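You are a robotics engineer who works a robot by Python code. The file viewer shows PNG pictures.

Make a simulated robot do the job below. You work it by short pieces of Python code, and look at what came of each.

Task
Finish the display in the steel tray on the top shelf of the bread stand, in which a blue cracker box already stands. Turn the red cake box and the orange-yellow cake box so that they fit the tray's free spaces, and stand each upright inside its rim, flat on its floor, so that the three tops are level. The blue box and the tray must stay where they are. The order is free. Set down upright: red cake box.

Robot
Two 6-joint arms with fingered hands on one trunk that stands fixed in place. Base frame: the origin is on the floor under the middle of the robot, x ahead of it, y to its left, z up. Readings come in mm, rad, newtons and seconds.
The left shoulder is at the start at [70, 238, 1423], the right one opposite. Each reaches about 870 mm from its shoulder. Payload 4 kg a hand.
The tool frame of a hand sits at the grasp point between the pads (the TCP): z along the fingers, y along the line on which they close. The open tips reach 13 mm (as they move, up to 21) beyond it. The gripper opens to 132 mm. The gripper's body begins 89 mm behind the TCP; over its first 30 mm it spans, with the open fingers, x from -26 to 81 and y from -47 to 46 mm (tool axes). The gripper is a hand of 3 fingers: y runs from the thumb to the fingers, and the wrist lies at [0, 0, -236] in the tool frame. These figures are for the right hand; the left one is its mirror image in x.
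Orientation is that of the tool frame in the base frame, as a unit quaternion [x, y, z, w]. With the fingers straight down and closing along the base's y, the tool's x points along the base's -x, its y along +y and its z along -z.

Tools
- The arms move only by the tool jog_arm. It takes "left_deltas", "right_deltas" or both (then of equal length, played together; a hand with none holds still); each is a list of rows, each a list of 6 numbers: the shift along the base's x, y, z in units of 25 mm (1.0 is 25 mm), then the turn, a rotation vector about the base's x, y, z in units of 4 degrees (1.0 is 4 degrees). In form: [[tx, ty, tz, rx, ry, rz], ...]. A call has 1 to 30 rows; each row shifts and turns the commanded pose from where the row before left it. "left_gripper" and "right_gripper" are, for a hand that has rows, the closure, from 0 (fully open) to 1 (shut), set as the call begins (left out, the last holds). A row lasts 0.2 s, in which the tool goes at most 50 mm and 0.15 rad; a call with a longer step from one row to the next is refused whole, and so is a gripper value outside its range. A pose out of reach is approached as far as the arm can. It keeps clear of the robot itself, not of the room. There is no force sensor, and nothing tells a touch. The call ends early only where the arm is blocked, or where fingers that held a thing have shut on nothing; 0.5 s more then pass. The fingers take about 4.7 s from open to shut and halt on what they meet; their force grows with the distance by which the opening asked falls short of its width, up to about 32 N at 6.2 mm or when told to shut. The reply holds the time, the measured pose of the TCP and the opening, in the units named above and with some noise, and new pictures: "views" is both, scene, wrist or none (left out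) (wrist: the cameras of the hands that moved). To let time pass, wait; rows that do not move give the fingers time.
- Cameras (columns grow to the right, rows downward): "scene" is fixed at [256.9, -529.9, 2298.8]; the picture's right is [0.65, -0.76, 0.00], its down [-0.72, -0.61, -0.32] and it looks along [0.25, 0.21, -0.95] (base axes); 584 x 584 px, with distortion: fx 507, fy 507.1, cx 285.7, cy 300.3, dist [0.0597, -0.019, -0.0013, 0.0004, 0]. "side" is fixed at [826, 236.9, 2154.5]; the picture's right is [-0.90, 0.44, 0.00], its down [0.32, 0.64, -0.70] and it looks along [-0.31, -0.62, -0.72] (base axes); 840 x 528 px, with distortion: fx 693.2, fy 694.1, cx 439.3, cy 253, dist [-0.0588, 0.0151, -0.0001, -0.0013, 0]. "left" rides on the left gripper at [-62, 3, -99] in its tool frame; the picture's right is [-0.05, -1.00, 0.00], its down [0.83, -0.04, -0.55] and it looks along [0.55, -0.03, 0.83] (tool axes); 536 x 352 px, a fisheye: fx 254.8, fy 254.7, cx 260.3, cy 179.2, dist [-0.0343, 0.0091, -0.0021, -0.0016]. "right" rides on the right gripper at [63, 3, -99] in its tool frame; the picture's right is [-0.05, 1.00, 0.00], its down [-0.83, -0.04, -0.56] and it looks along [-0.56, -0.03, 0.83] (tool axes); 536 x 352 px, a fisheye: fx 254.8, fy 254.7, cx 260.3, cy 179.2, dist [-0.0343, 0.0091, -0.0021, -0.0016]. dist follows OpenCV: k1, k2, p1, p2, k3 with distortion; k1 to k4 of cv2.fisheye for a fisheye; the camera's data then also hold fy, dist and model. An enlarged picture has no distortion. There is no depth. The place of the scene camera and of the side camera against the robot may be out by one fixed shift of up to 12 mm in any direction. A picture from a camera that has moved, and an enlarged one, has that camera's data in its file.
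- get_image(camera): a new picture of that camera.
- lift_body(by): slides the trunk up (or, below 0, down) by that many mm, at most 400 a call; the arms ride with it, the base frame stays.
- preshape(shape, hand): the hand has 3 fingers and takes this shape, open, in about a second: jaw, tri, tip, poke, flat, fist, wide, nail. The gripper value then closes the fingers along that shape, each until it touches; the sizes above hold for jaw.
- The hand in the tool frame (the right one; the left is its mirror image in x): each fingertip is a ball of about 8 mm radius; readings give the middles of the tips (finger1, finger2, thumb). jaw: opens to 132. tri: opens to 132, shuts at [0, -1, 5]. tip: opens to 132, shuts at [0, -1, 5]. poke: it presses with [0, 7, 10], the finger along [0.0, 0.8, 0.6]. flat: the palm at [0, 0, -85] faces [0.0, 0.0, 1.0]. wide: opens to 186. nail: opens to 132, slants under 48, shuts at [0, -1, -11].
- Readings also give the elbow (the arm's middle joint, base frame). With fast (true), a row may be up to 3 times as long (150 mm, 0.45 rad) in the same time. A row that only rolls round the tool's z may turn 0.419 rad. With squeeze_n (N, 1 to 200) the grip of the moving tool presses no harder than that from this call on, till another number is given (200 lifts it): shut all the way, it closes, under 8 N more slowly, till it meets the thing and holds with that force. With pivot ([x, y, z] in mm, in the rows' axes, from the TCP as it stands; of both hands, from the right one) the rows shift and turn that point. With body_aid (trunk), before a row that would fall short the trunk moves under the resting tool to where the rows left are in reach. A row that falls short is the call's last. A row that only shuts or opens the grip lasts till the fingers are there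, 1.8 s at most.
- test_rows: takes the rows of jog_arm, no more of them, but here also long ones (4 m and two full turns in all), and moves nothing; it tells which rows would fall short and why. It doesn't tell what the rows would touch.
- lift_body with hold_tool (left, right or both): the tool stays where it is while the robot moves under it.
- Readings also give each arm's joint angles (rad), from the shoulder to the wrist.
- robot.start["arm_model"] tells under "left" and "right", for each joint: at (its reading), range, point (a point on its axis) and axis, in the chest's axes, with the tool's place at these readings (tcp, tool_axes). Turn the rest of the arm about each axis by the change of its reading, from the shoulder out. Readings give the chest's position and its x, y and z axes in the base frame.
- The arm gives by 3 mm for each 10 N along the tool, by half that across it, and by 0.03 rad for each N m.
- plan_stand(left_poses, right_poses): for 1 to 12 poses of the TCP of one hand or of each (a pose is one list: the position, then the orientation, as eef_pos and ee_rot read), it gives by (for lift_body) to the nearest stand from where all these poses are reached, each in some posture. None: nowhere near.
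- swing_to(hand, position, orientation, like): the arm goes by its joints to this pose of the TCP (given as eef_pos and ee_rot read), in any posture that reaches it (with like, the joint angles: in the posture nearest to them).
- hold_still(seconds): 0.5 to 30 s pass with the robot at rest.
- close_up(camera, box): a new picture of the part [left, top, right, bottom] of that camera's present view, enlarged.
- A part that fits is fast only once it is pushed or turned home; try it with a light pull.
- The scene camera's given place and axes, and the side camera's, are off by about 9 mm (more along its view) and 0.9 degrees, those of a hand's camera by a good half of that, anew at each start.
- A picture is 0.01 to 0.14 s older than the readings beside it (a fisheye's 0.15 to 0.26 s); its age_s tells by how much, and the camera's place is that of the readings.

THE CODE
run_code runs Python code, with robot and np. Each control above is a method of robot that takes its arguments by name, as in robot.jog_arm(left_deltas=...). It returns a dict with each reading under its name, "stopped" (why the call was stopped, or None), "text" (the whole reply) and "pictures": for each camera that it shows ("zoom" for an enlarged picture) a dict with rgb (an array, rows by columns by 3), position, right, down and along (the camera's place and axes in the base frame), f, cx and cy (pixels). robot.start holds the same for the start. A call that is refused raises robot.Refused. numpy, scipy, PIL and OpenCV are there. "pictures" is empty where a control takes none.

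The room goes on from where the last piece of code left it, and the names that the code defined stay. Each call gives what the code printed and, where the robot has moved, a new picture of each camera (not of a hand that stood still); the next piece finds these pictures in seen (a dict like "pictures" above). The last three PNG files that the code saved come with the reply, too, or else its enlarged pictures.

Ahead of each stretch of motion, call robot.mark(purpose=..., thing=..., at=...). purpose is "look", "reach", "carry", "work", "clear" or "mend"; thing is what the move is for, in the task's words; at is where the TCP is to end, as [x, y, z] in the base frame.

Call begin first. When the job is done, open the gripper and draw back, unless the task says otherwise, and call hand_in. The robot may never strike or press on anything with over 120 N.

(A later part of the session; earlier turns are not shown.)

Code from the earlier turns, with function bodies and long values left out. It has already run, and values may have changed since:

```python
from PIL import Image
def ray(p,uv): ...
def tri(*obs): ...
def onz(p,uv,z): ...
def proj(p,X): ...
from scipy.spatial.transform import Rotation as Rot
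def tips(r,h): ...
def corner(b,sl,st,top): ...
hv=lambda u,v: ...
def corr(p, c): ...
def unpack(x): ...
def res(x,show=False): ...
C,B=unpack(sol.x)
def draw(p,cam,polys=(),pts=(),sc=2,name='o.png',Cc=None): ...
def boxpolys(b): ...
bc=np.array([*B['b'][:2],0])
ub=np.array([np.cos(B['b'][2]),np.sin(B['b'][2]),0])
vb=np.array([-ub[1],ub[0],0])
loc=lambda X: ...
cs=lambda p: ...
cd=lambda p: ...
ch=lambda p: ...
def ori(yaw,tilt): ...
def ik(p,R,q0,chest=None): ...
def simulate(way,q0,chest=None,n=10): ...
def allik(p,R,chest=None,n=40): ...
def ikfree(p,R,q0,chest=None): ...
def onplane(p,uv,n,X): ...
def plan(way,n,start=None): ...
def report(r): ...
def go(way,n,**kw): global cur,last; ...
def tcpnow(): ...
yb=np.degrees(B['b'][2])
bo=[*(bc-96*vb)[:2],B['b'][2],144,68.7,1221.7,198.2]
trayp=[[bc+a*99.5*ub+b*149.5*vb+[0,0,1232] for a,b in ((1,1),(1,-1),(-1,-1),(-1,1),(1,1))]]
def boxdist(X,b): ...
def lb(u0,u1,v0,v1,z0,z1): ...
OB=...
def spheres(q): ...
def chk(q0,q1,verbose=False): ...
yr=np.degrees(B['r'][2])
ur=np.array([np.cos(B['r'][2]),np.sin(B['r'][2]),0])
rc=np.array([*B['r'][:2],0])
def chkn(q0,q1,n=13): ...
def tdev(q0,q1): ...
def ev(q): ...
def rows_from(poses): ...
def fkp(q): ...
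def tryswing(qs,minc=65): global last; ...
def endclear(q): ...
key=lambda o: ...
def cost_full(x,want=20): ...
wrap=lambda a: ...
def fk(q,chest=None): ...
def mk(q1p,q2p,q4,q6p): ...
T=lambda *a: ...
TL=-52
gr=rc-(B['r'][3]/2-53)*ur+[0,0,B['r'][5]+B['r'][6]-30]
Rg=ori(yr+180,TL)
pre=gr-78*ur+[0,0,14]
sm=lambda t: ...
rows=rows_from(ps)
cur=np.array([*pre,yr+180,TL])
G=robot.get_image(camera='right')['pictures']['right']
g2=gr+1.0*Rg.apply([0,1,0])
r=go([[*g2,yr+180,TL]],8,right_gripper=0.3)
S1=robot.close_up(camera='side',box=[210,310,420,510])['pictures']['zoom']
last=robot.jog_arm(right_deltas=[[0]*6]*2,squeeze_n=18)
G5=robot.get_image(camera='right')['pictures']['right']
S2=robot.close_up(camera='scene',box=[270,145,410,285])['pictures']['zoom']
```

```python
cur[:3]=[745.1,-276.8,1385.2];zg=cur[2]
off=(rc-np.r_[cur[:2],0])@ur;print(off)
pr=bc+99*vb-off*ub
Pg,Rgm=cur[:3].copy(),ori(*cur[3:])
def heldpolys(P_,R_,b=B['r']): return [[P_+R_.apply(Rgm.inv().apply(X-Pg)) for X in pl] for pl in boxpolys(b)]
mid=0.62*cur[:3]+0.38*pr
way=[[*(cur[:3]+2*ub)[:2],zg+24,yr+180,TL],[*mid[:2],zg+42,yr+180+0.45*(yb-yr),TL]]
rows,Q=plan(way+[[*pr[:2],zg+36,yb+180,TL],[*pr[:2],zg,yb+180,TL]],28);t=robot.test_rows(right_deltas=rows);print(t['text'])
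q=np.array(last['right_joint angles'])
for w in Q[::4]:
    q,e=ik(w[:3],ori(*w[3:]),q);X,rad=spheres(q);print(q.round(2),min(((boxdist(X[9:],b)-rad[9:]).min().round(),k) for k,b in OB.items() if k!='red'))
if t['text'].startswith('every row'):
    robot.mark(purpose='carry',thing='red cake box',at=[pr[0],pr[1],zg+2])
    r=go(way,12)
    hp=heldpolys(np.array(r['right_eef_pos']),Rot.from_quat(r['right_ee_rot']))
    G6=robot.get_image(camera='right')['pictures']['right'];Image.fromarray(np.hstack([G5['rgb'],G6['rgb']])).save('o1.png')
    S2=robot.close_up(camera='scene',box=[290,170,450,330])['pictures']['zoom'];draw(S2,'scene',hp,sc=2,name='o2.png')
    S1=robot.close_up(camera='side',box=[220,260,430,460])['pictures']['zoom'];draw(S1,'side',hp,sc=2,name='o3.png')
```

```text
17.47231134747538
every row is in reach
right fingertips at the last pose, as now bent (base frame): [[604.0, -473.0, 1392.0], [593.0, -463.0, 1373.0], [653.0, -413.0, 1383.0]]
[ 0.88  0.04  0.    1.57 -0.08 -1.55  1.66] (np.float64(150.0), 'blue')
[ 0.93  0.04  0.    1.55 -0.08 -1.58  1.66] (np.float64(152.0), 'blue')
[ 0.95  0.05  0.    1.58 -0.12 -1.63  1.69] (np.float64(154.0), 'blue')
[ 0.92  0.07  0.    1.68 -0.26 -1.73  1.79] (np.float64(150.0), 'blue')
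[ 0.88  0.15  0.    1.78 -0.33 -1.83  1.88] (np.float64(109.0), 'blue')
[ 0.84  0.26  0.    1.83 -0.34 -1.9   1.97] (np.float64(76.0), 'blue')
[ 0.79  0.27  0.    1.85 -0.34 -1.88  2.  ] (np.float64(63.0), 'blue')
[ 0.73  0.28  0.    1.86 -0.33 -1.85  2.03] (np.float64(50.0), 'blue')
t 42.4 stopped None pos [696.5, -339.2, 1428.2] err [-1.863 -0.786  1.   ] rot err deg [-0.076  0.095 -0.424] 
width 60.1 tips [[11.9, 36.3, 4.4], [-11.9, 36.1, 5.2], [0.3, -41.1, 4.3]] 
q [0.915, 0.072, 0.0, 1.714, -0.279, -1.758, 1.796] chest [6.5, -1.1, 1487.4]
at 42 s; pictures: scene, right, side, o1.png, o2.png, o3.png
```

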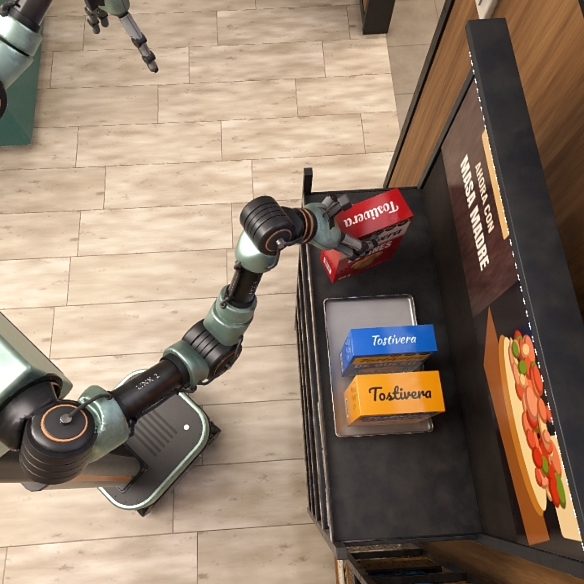

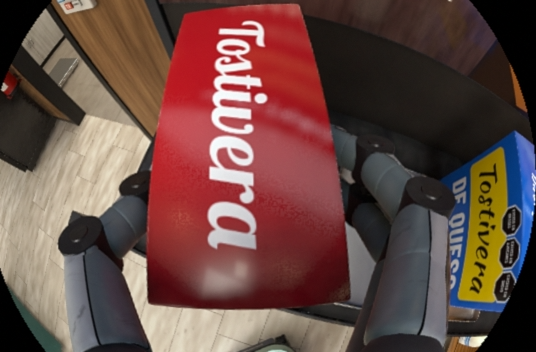

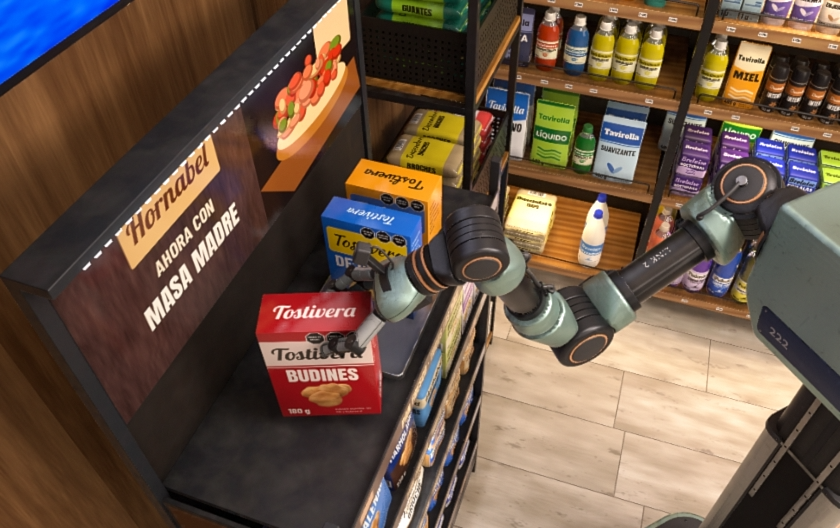

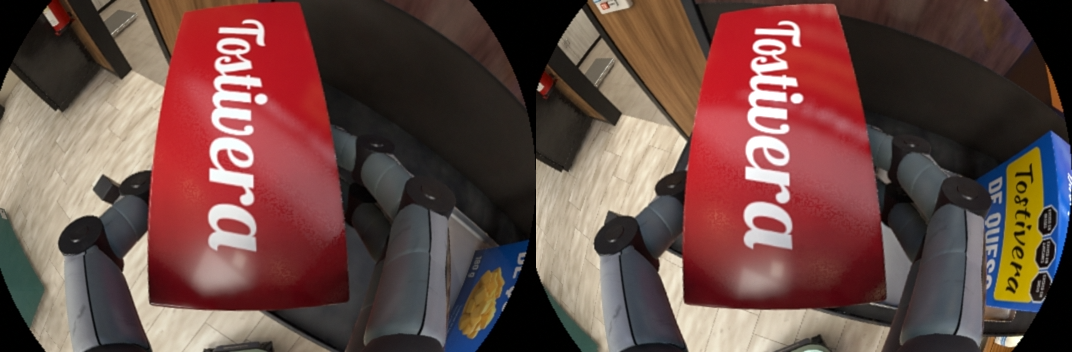

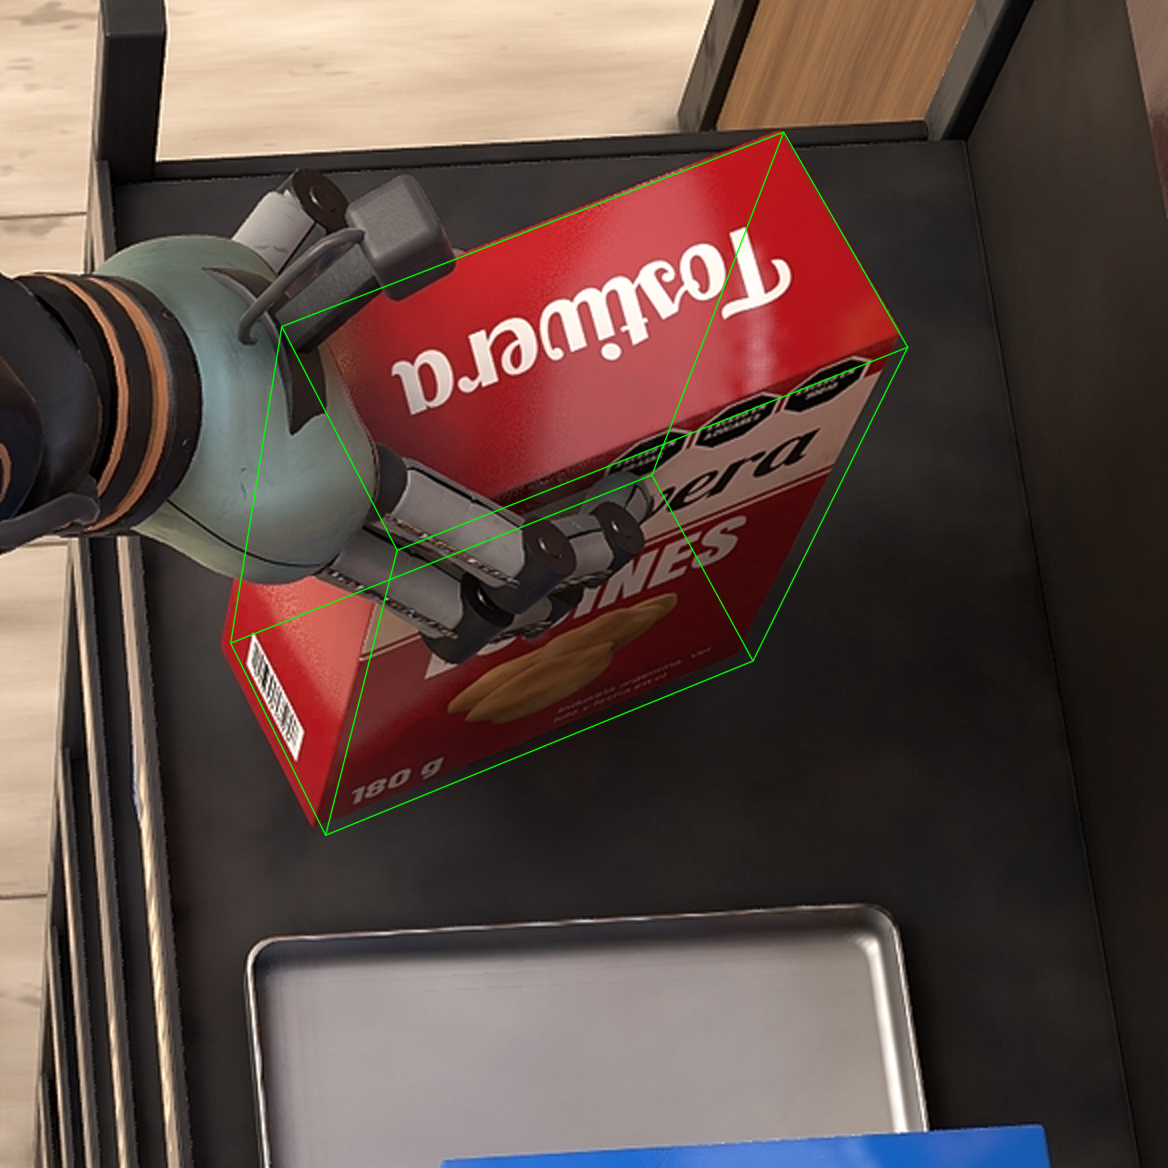

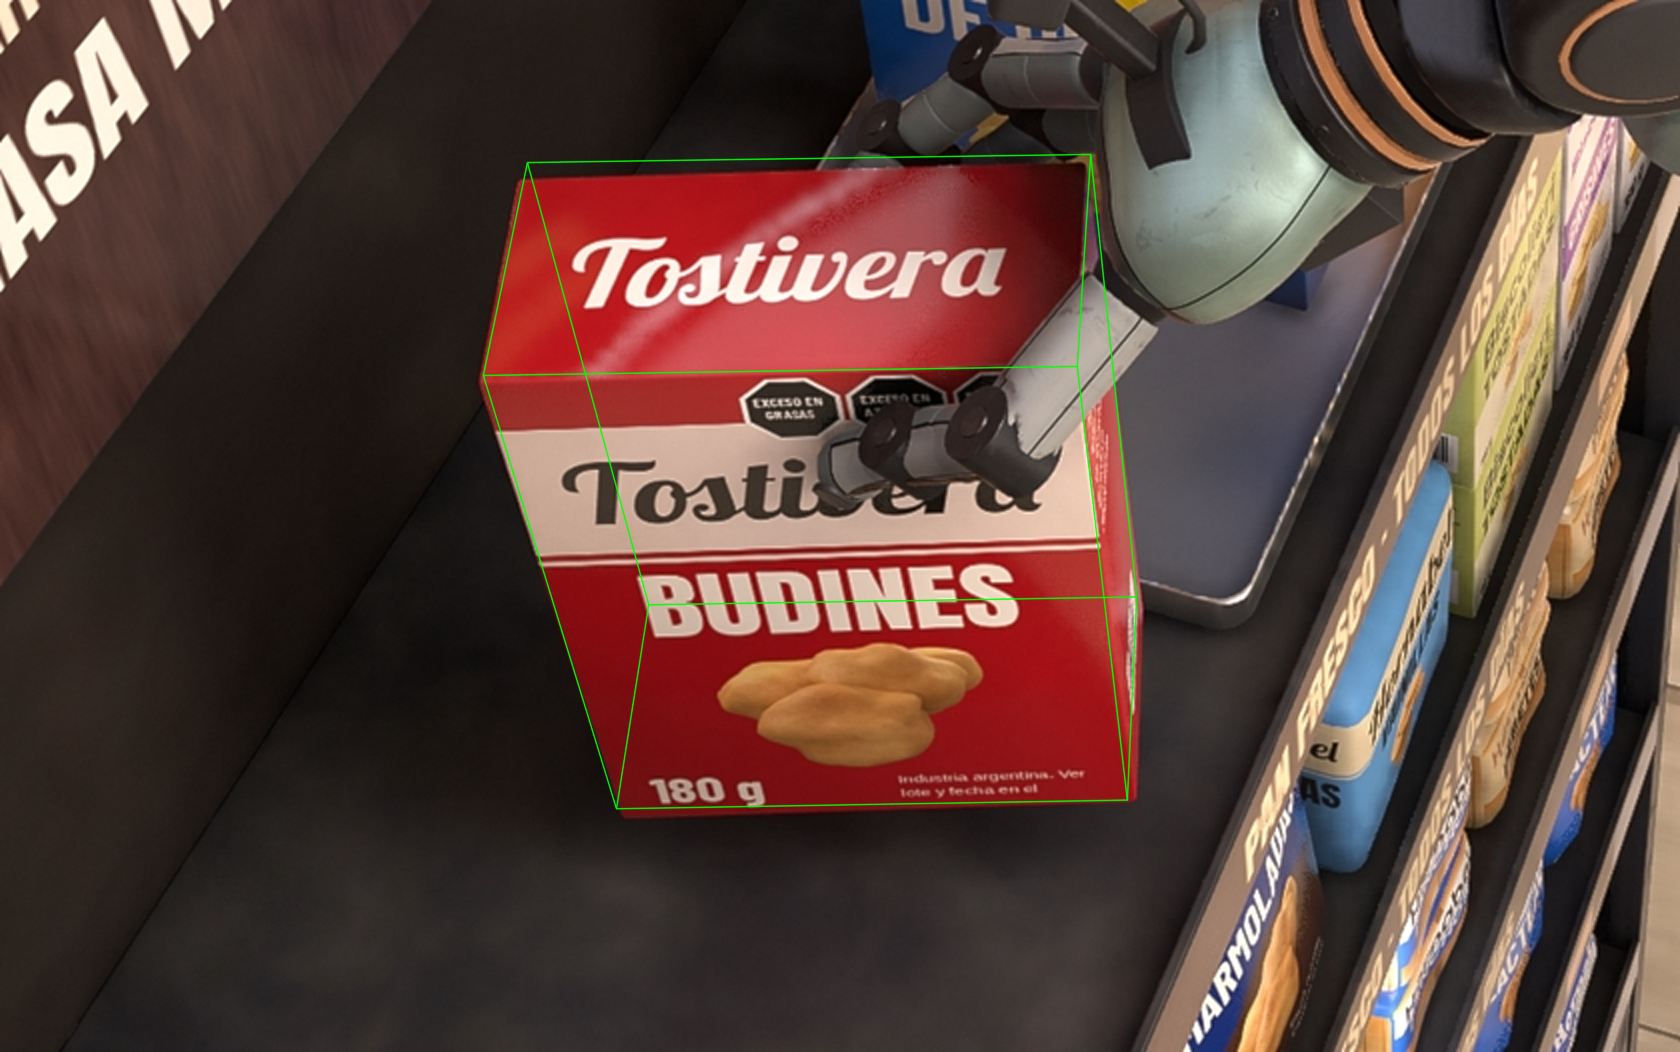

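```python
cur[:3]+=[-1.0,-0.5,0]
way=[[*(pr+6*vb)[:2],zg+38,yb+180+1.2,TL-0.8],[*pr[:2],zg+21,yb+180+0.2,TL-0.8]]
r=go(way,13)
hp=heldpolys(np.array(r['right_eef_pos']),Rot.from_quat(r['right_ee_rot']));print(loc(np.array(r['right_eef_pos'])),[loc(x) for x in hp[0][:4]])
br=[*(bc+100*vb)[:2],B['b'][2],143.5,68.2,1219.7,198]
S2=robot.close_up(camera='scene',box=[305,255,455,405])['pictures']['zoom'];draw(S2,'scene',hp+trayp,sc=2,name='o2.png')
S1=robot.close_up(camera='side',box=[260,195,460,395])['pictures']['zoom'];draw(S1,'side',hp+trayp,sc=2,name='o3.png')
G=robot.get_image(camera='right')['pictures']['right'];draw(G,'hand',boxpolys(B['b']),sc=2,name='o1.png')
```

```text
t 45.3 stopped None pos [622.8, -439.6, 1406.9] err [ 0.691 -0.657  0.7  ] rot err deg [-0.467  0.14  -0.154] 
width 60.1 tips [[11.9, 36.3, 4.4], [-11.9, 36.1, 5.2], [0.3, -41.1, 4.3]] 
q [0.778, 0.267, 0.0, 1.874, -0.353, -1.876, 1.991] chest [6.2, -1.3, 1487.4]
[ -16.519   99.025 1406.9  ] [array([  75.645,  131.869, 1240.79 ]), array([  75.699,   63.667, 1241.301]), array([ -67.716,   63.535, 1238.721]), array([ -67.77 ,  131.737, 1238.21 ])]
at 45 s; pictures: scene, right, side, o2.png, o3.png, o1.png
```

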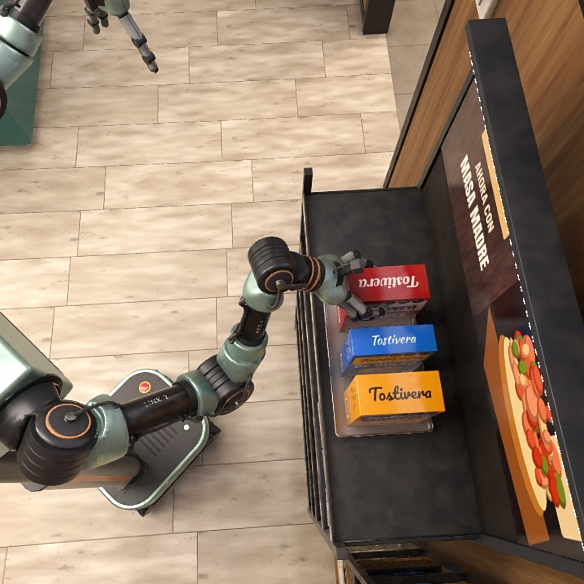

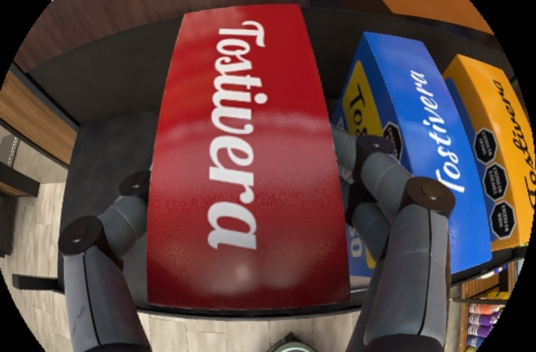

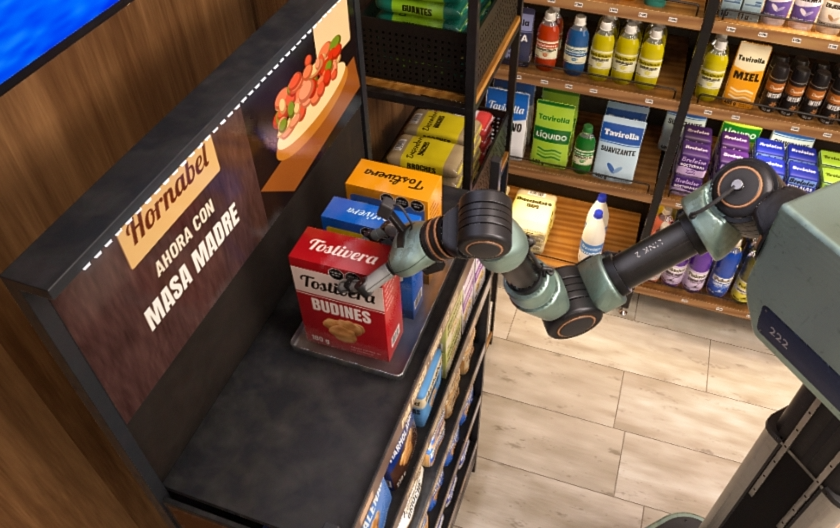

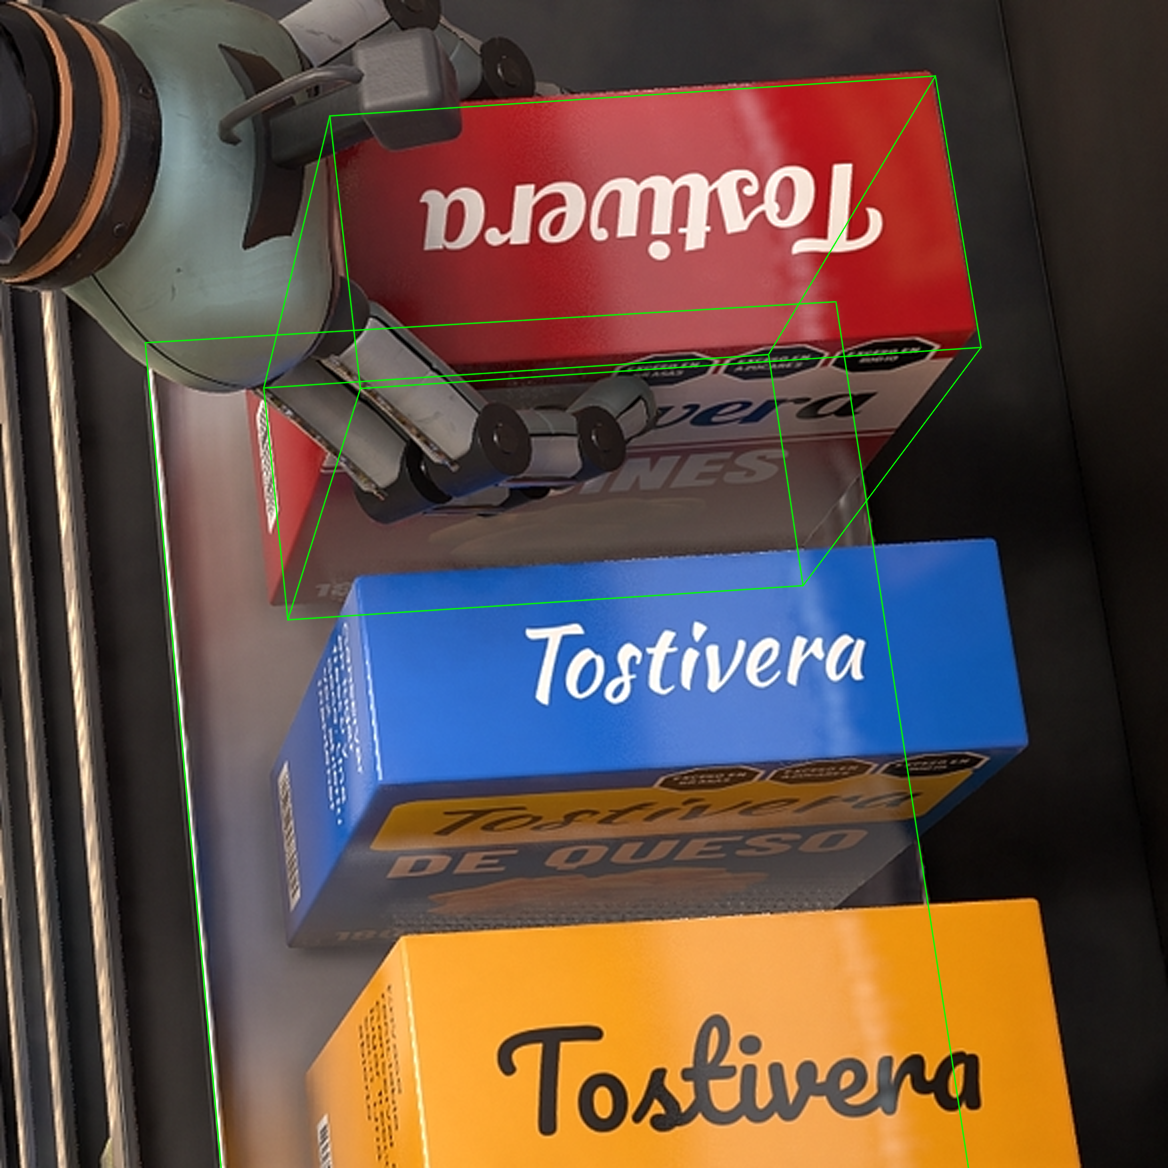

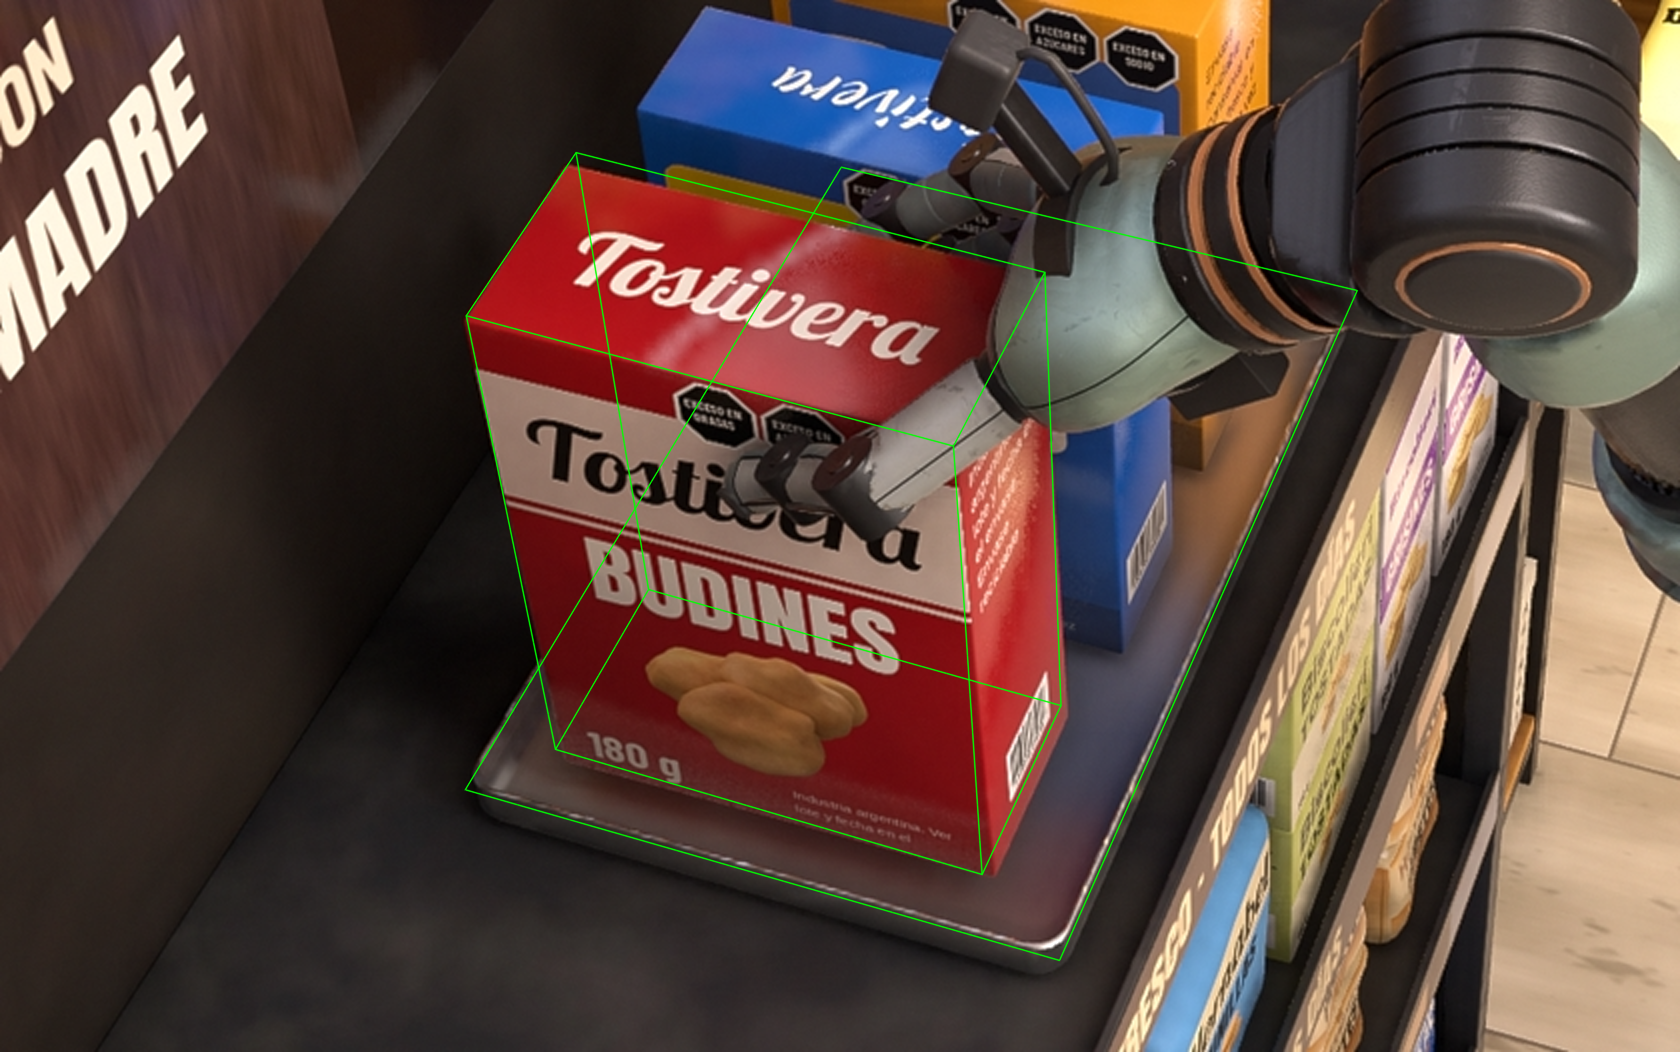

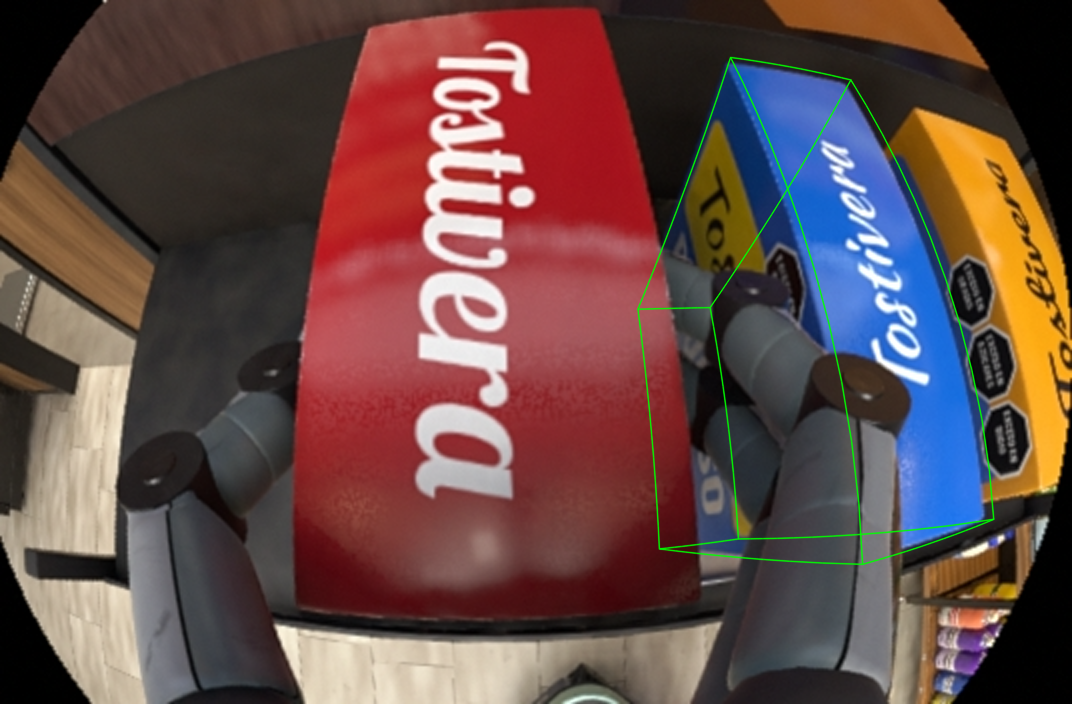

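```python
tgt=cur[:3]+[0,0,-20.5]
robot.mark(purpose='carry',thing='red cake box',at=tgt.tolist())
r=go([[*tgt,cur[3],cur[4]]],7);print(loc(np.array(r['right_eef_pos'])))
br=[*(bc+99.5*vb)[:2],B['b'][2],143.5,68.2,1219.7,198]
S2=robot.close_up(camera='scene',box=[305,255,455,405])['pictures']['zoom'];draw(S2,'scene',boxpolys(br)+boxpolys(B['b'])[1:2],sc=2,name='o2.png')
S1=robot.close_up(camera='side',box=[260,195,460,395])['pictures']['zoom'];draw(S1,'side',boxpolys(br)+trayp,sc=2,name='o3.png')
```

```text
t 46.9 stopped None pos [621.7, -440.3, 1388.9] err [-0.409 -1.357  3.2  ] rot err deg [-0.45  -0.089 -0.068] 
width 60.1 tips [[11.9, 36.3, 4.4], [-11.9, 36.1, 5.2], [0.3, -41.1, 4.3]] 
q [0.726, 0.272, 0.0, 1.888, -0.346, -1.845, 2.019] chest [4.5, -1.1, 1486.8]
[ -16.8     97.752 1388.9  ]
at 47 s; pictures: scene, right, side, o2.png, o3.png
```

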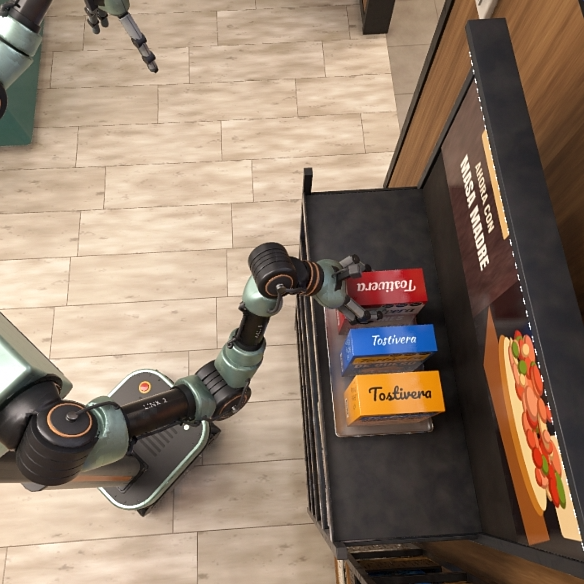

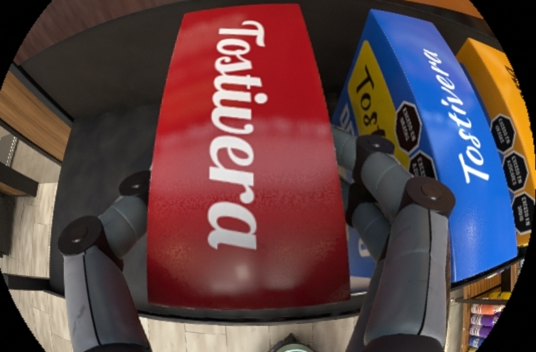

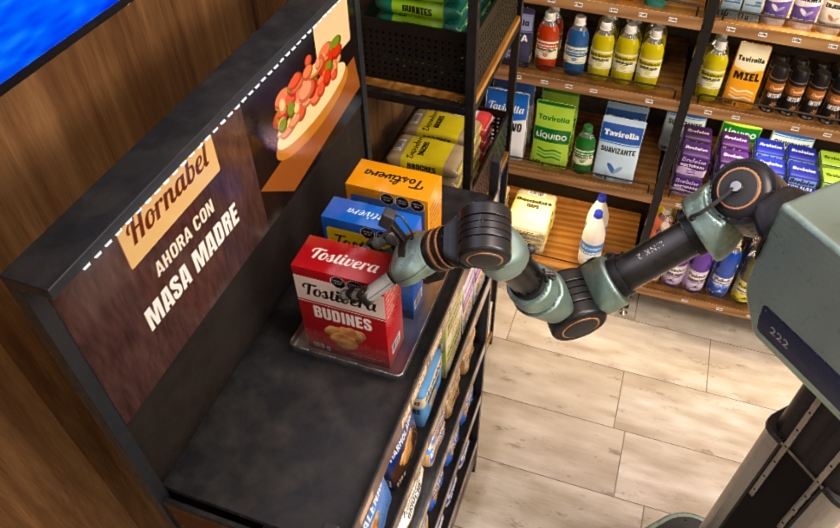

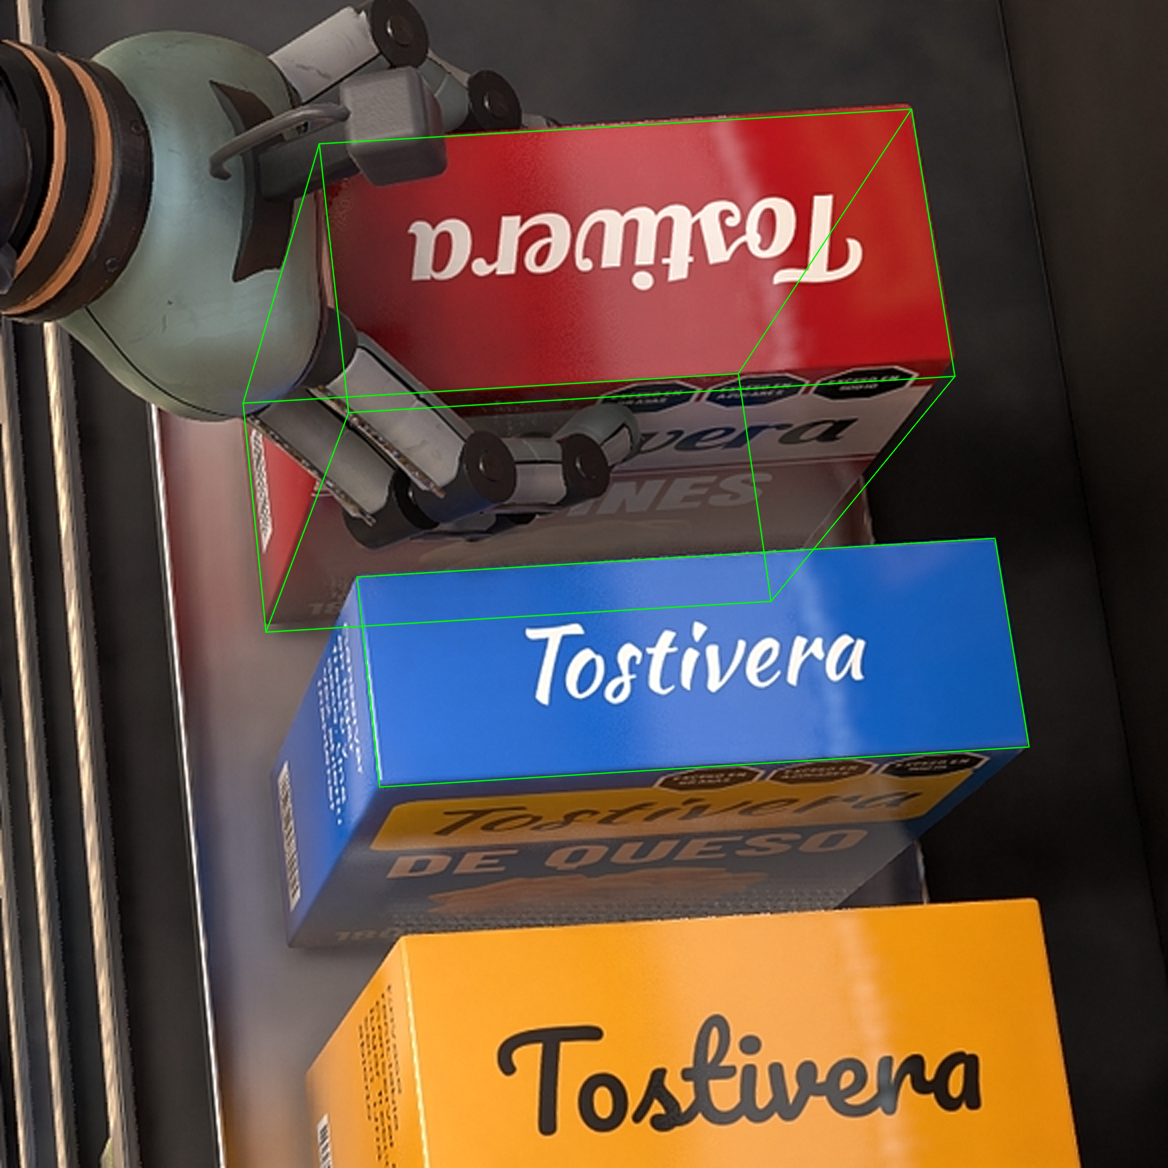

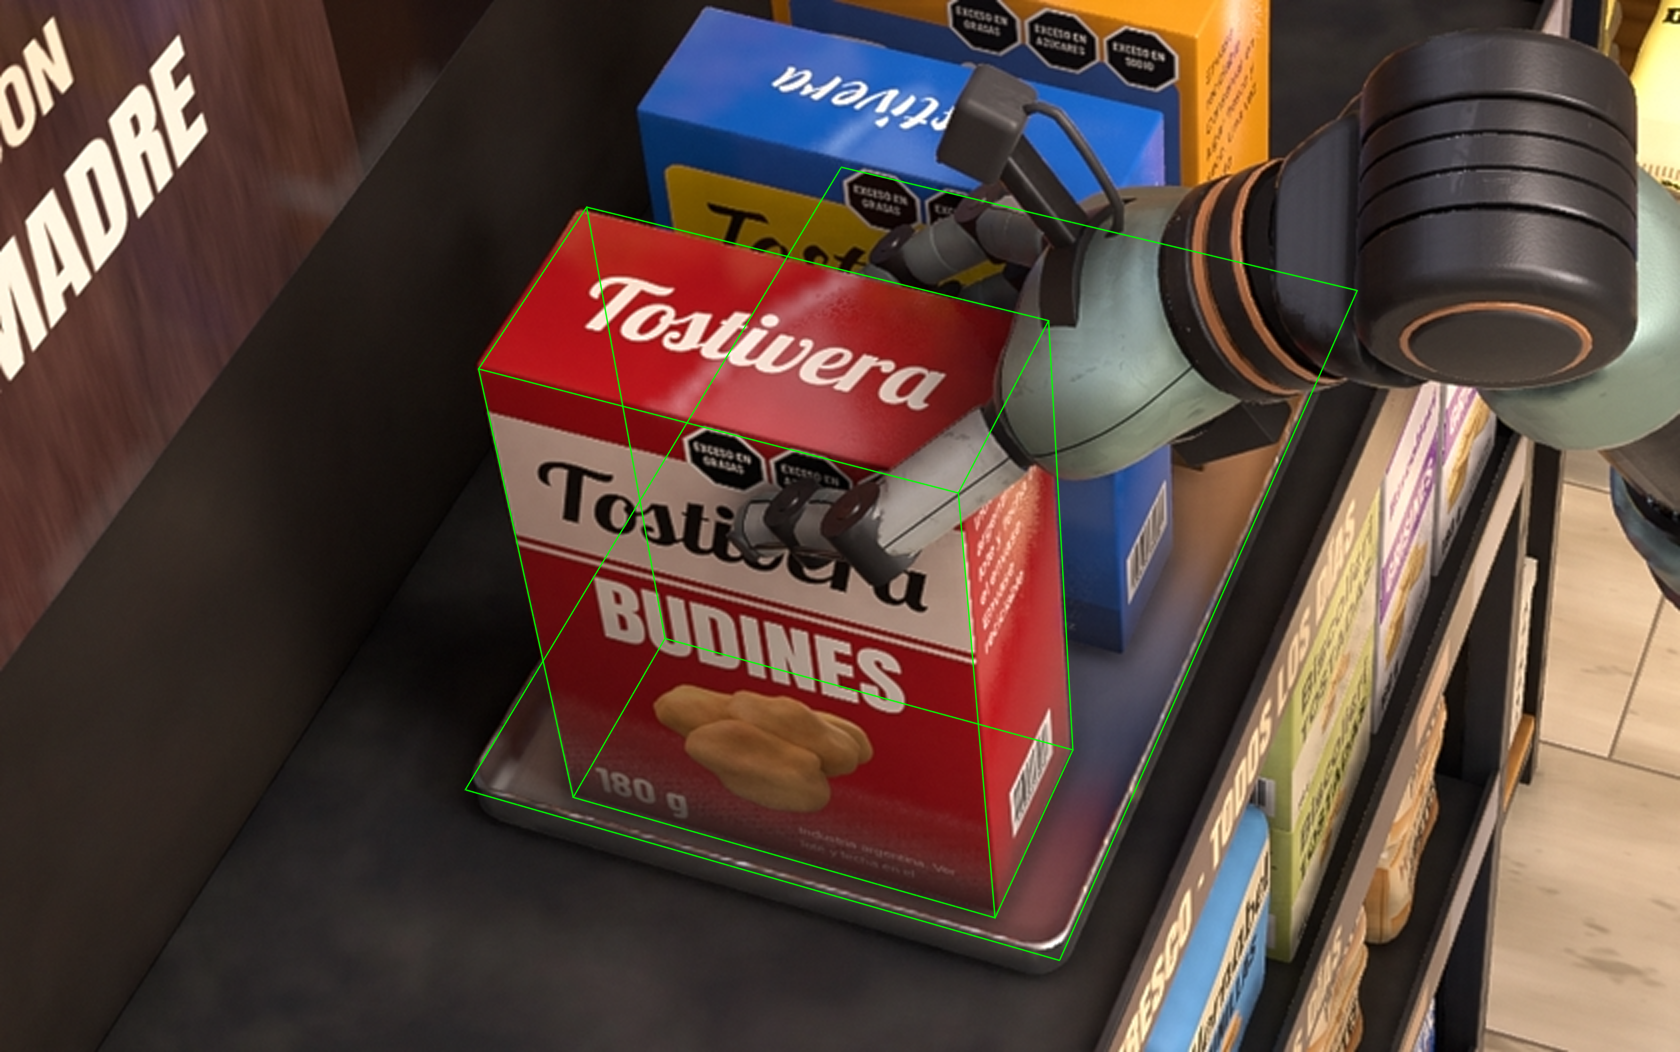

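```python
c0=cur.copy()
way=[[*(c0[:3]-70*ub+1.5*vb+[0,0,12]),c0[3],-58],[*(c0[:3]-175*ub+5*vb+[0,0,20]),c0[3],-70]]
rows,Q=plan(way,14);t=robot.test_rows(right_deltas=rows);print(t['text'])
q=np.array(last['right_joint angles'])
for w in Q[::2]:
    q,e=ik(w[:3],ori(*w[3:]),q);print(loc(w[:3]).round(),q.round(2),round(e,1))
if t['text'].startswith('every row'):
    robot.mark(purpose='clear',thing='red cake box',at=list(map(float,way[-1][:3])))
    last=robot.jog_arm(right_deltas=[[0]*6],right_gripper=0.38);report(last)
    if last['right_width']>76: r=go(way,14)
S2=robot.close_up(camera='scene',box=[290,255,480,445])['pictures']['zoom'];draw(S2,'scene',[boxpolys(b)[1] for b in (br,B['b'],bo)]+trayp,sc=2,name='o2.png')
S1=robot.close_up(camera='side',box=[260,150,480,390])['pictures']['zoom'];draw(S1,'side',[boxpolys(b)[1] for b in (br,B['b'],bo)]+trayp,sc=2,name='o3.png')
```

```text
right hand would fall short: row 10, 11, 12, 13, 14 (row 10: the arm would meet the robot's body; short by 16.0 mm and 0.035 rad; the last pose is in reach with the trunk moved by -300.0 mm; with body_aid the robot looks for a place from which the rows are in reach)
right fingertips at the last pose, as now bent (base frame): [[483.0, -344.0, 1416.0], [477.0, -338.0, 1394.0], [534.0, -286.0, 1405.0]]
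[ -17.   99. 1386.] [ 0.72  0.28  0.    1.87 -0.33 -1.83  2.03] 0.0
[ -30.   99. 1388.] [ 0.71  0.25  0.    1.92 -0.37 -1.85  2.01] 0.0
[ -53.  100. 1393.] [ 0.67  0.19  0.    2.01 -0.45 -1.87  1.97] 0.0
[ -84.  100. 1397.] [ 0.62  0.07  0.    2.11 -0.59 -1.85  1.89] 0.0
[-119.  101. 1401.] [ 0.55 -0.11  0.    2.22 -0.78 -1.76  1.78] 0.0
[-151.  102. 1404.] [ 0.46 -0.36  0.    2.31 -0.98 -1.56  1.67] 0.0
[-178.  103. 1405.] [ 0.41 -0.4   0.    2.39 -0.95 -1.52  1.62] 20.1
[-192.  104. 1406.] [ 0.38 -0.4   0.    2.44 -0.91 -1.51  1.59] 33.2
at 47 s; pictures: scene, side, o2.png, o3.png
```

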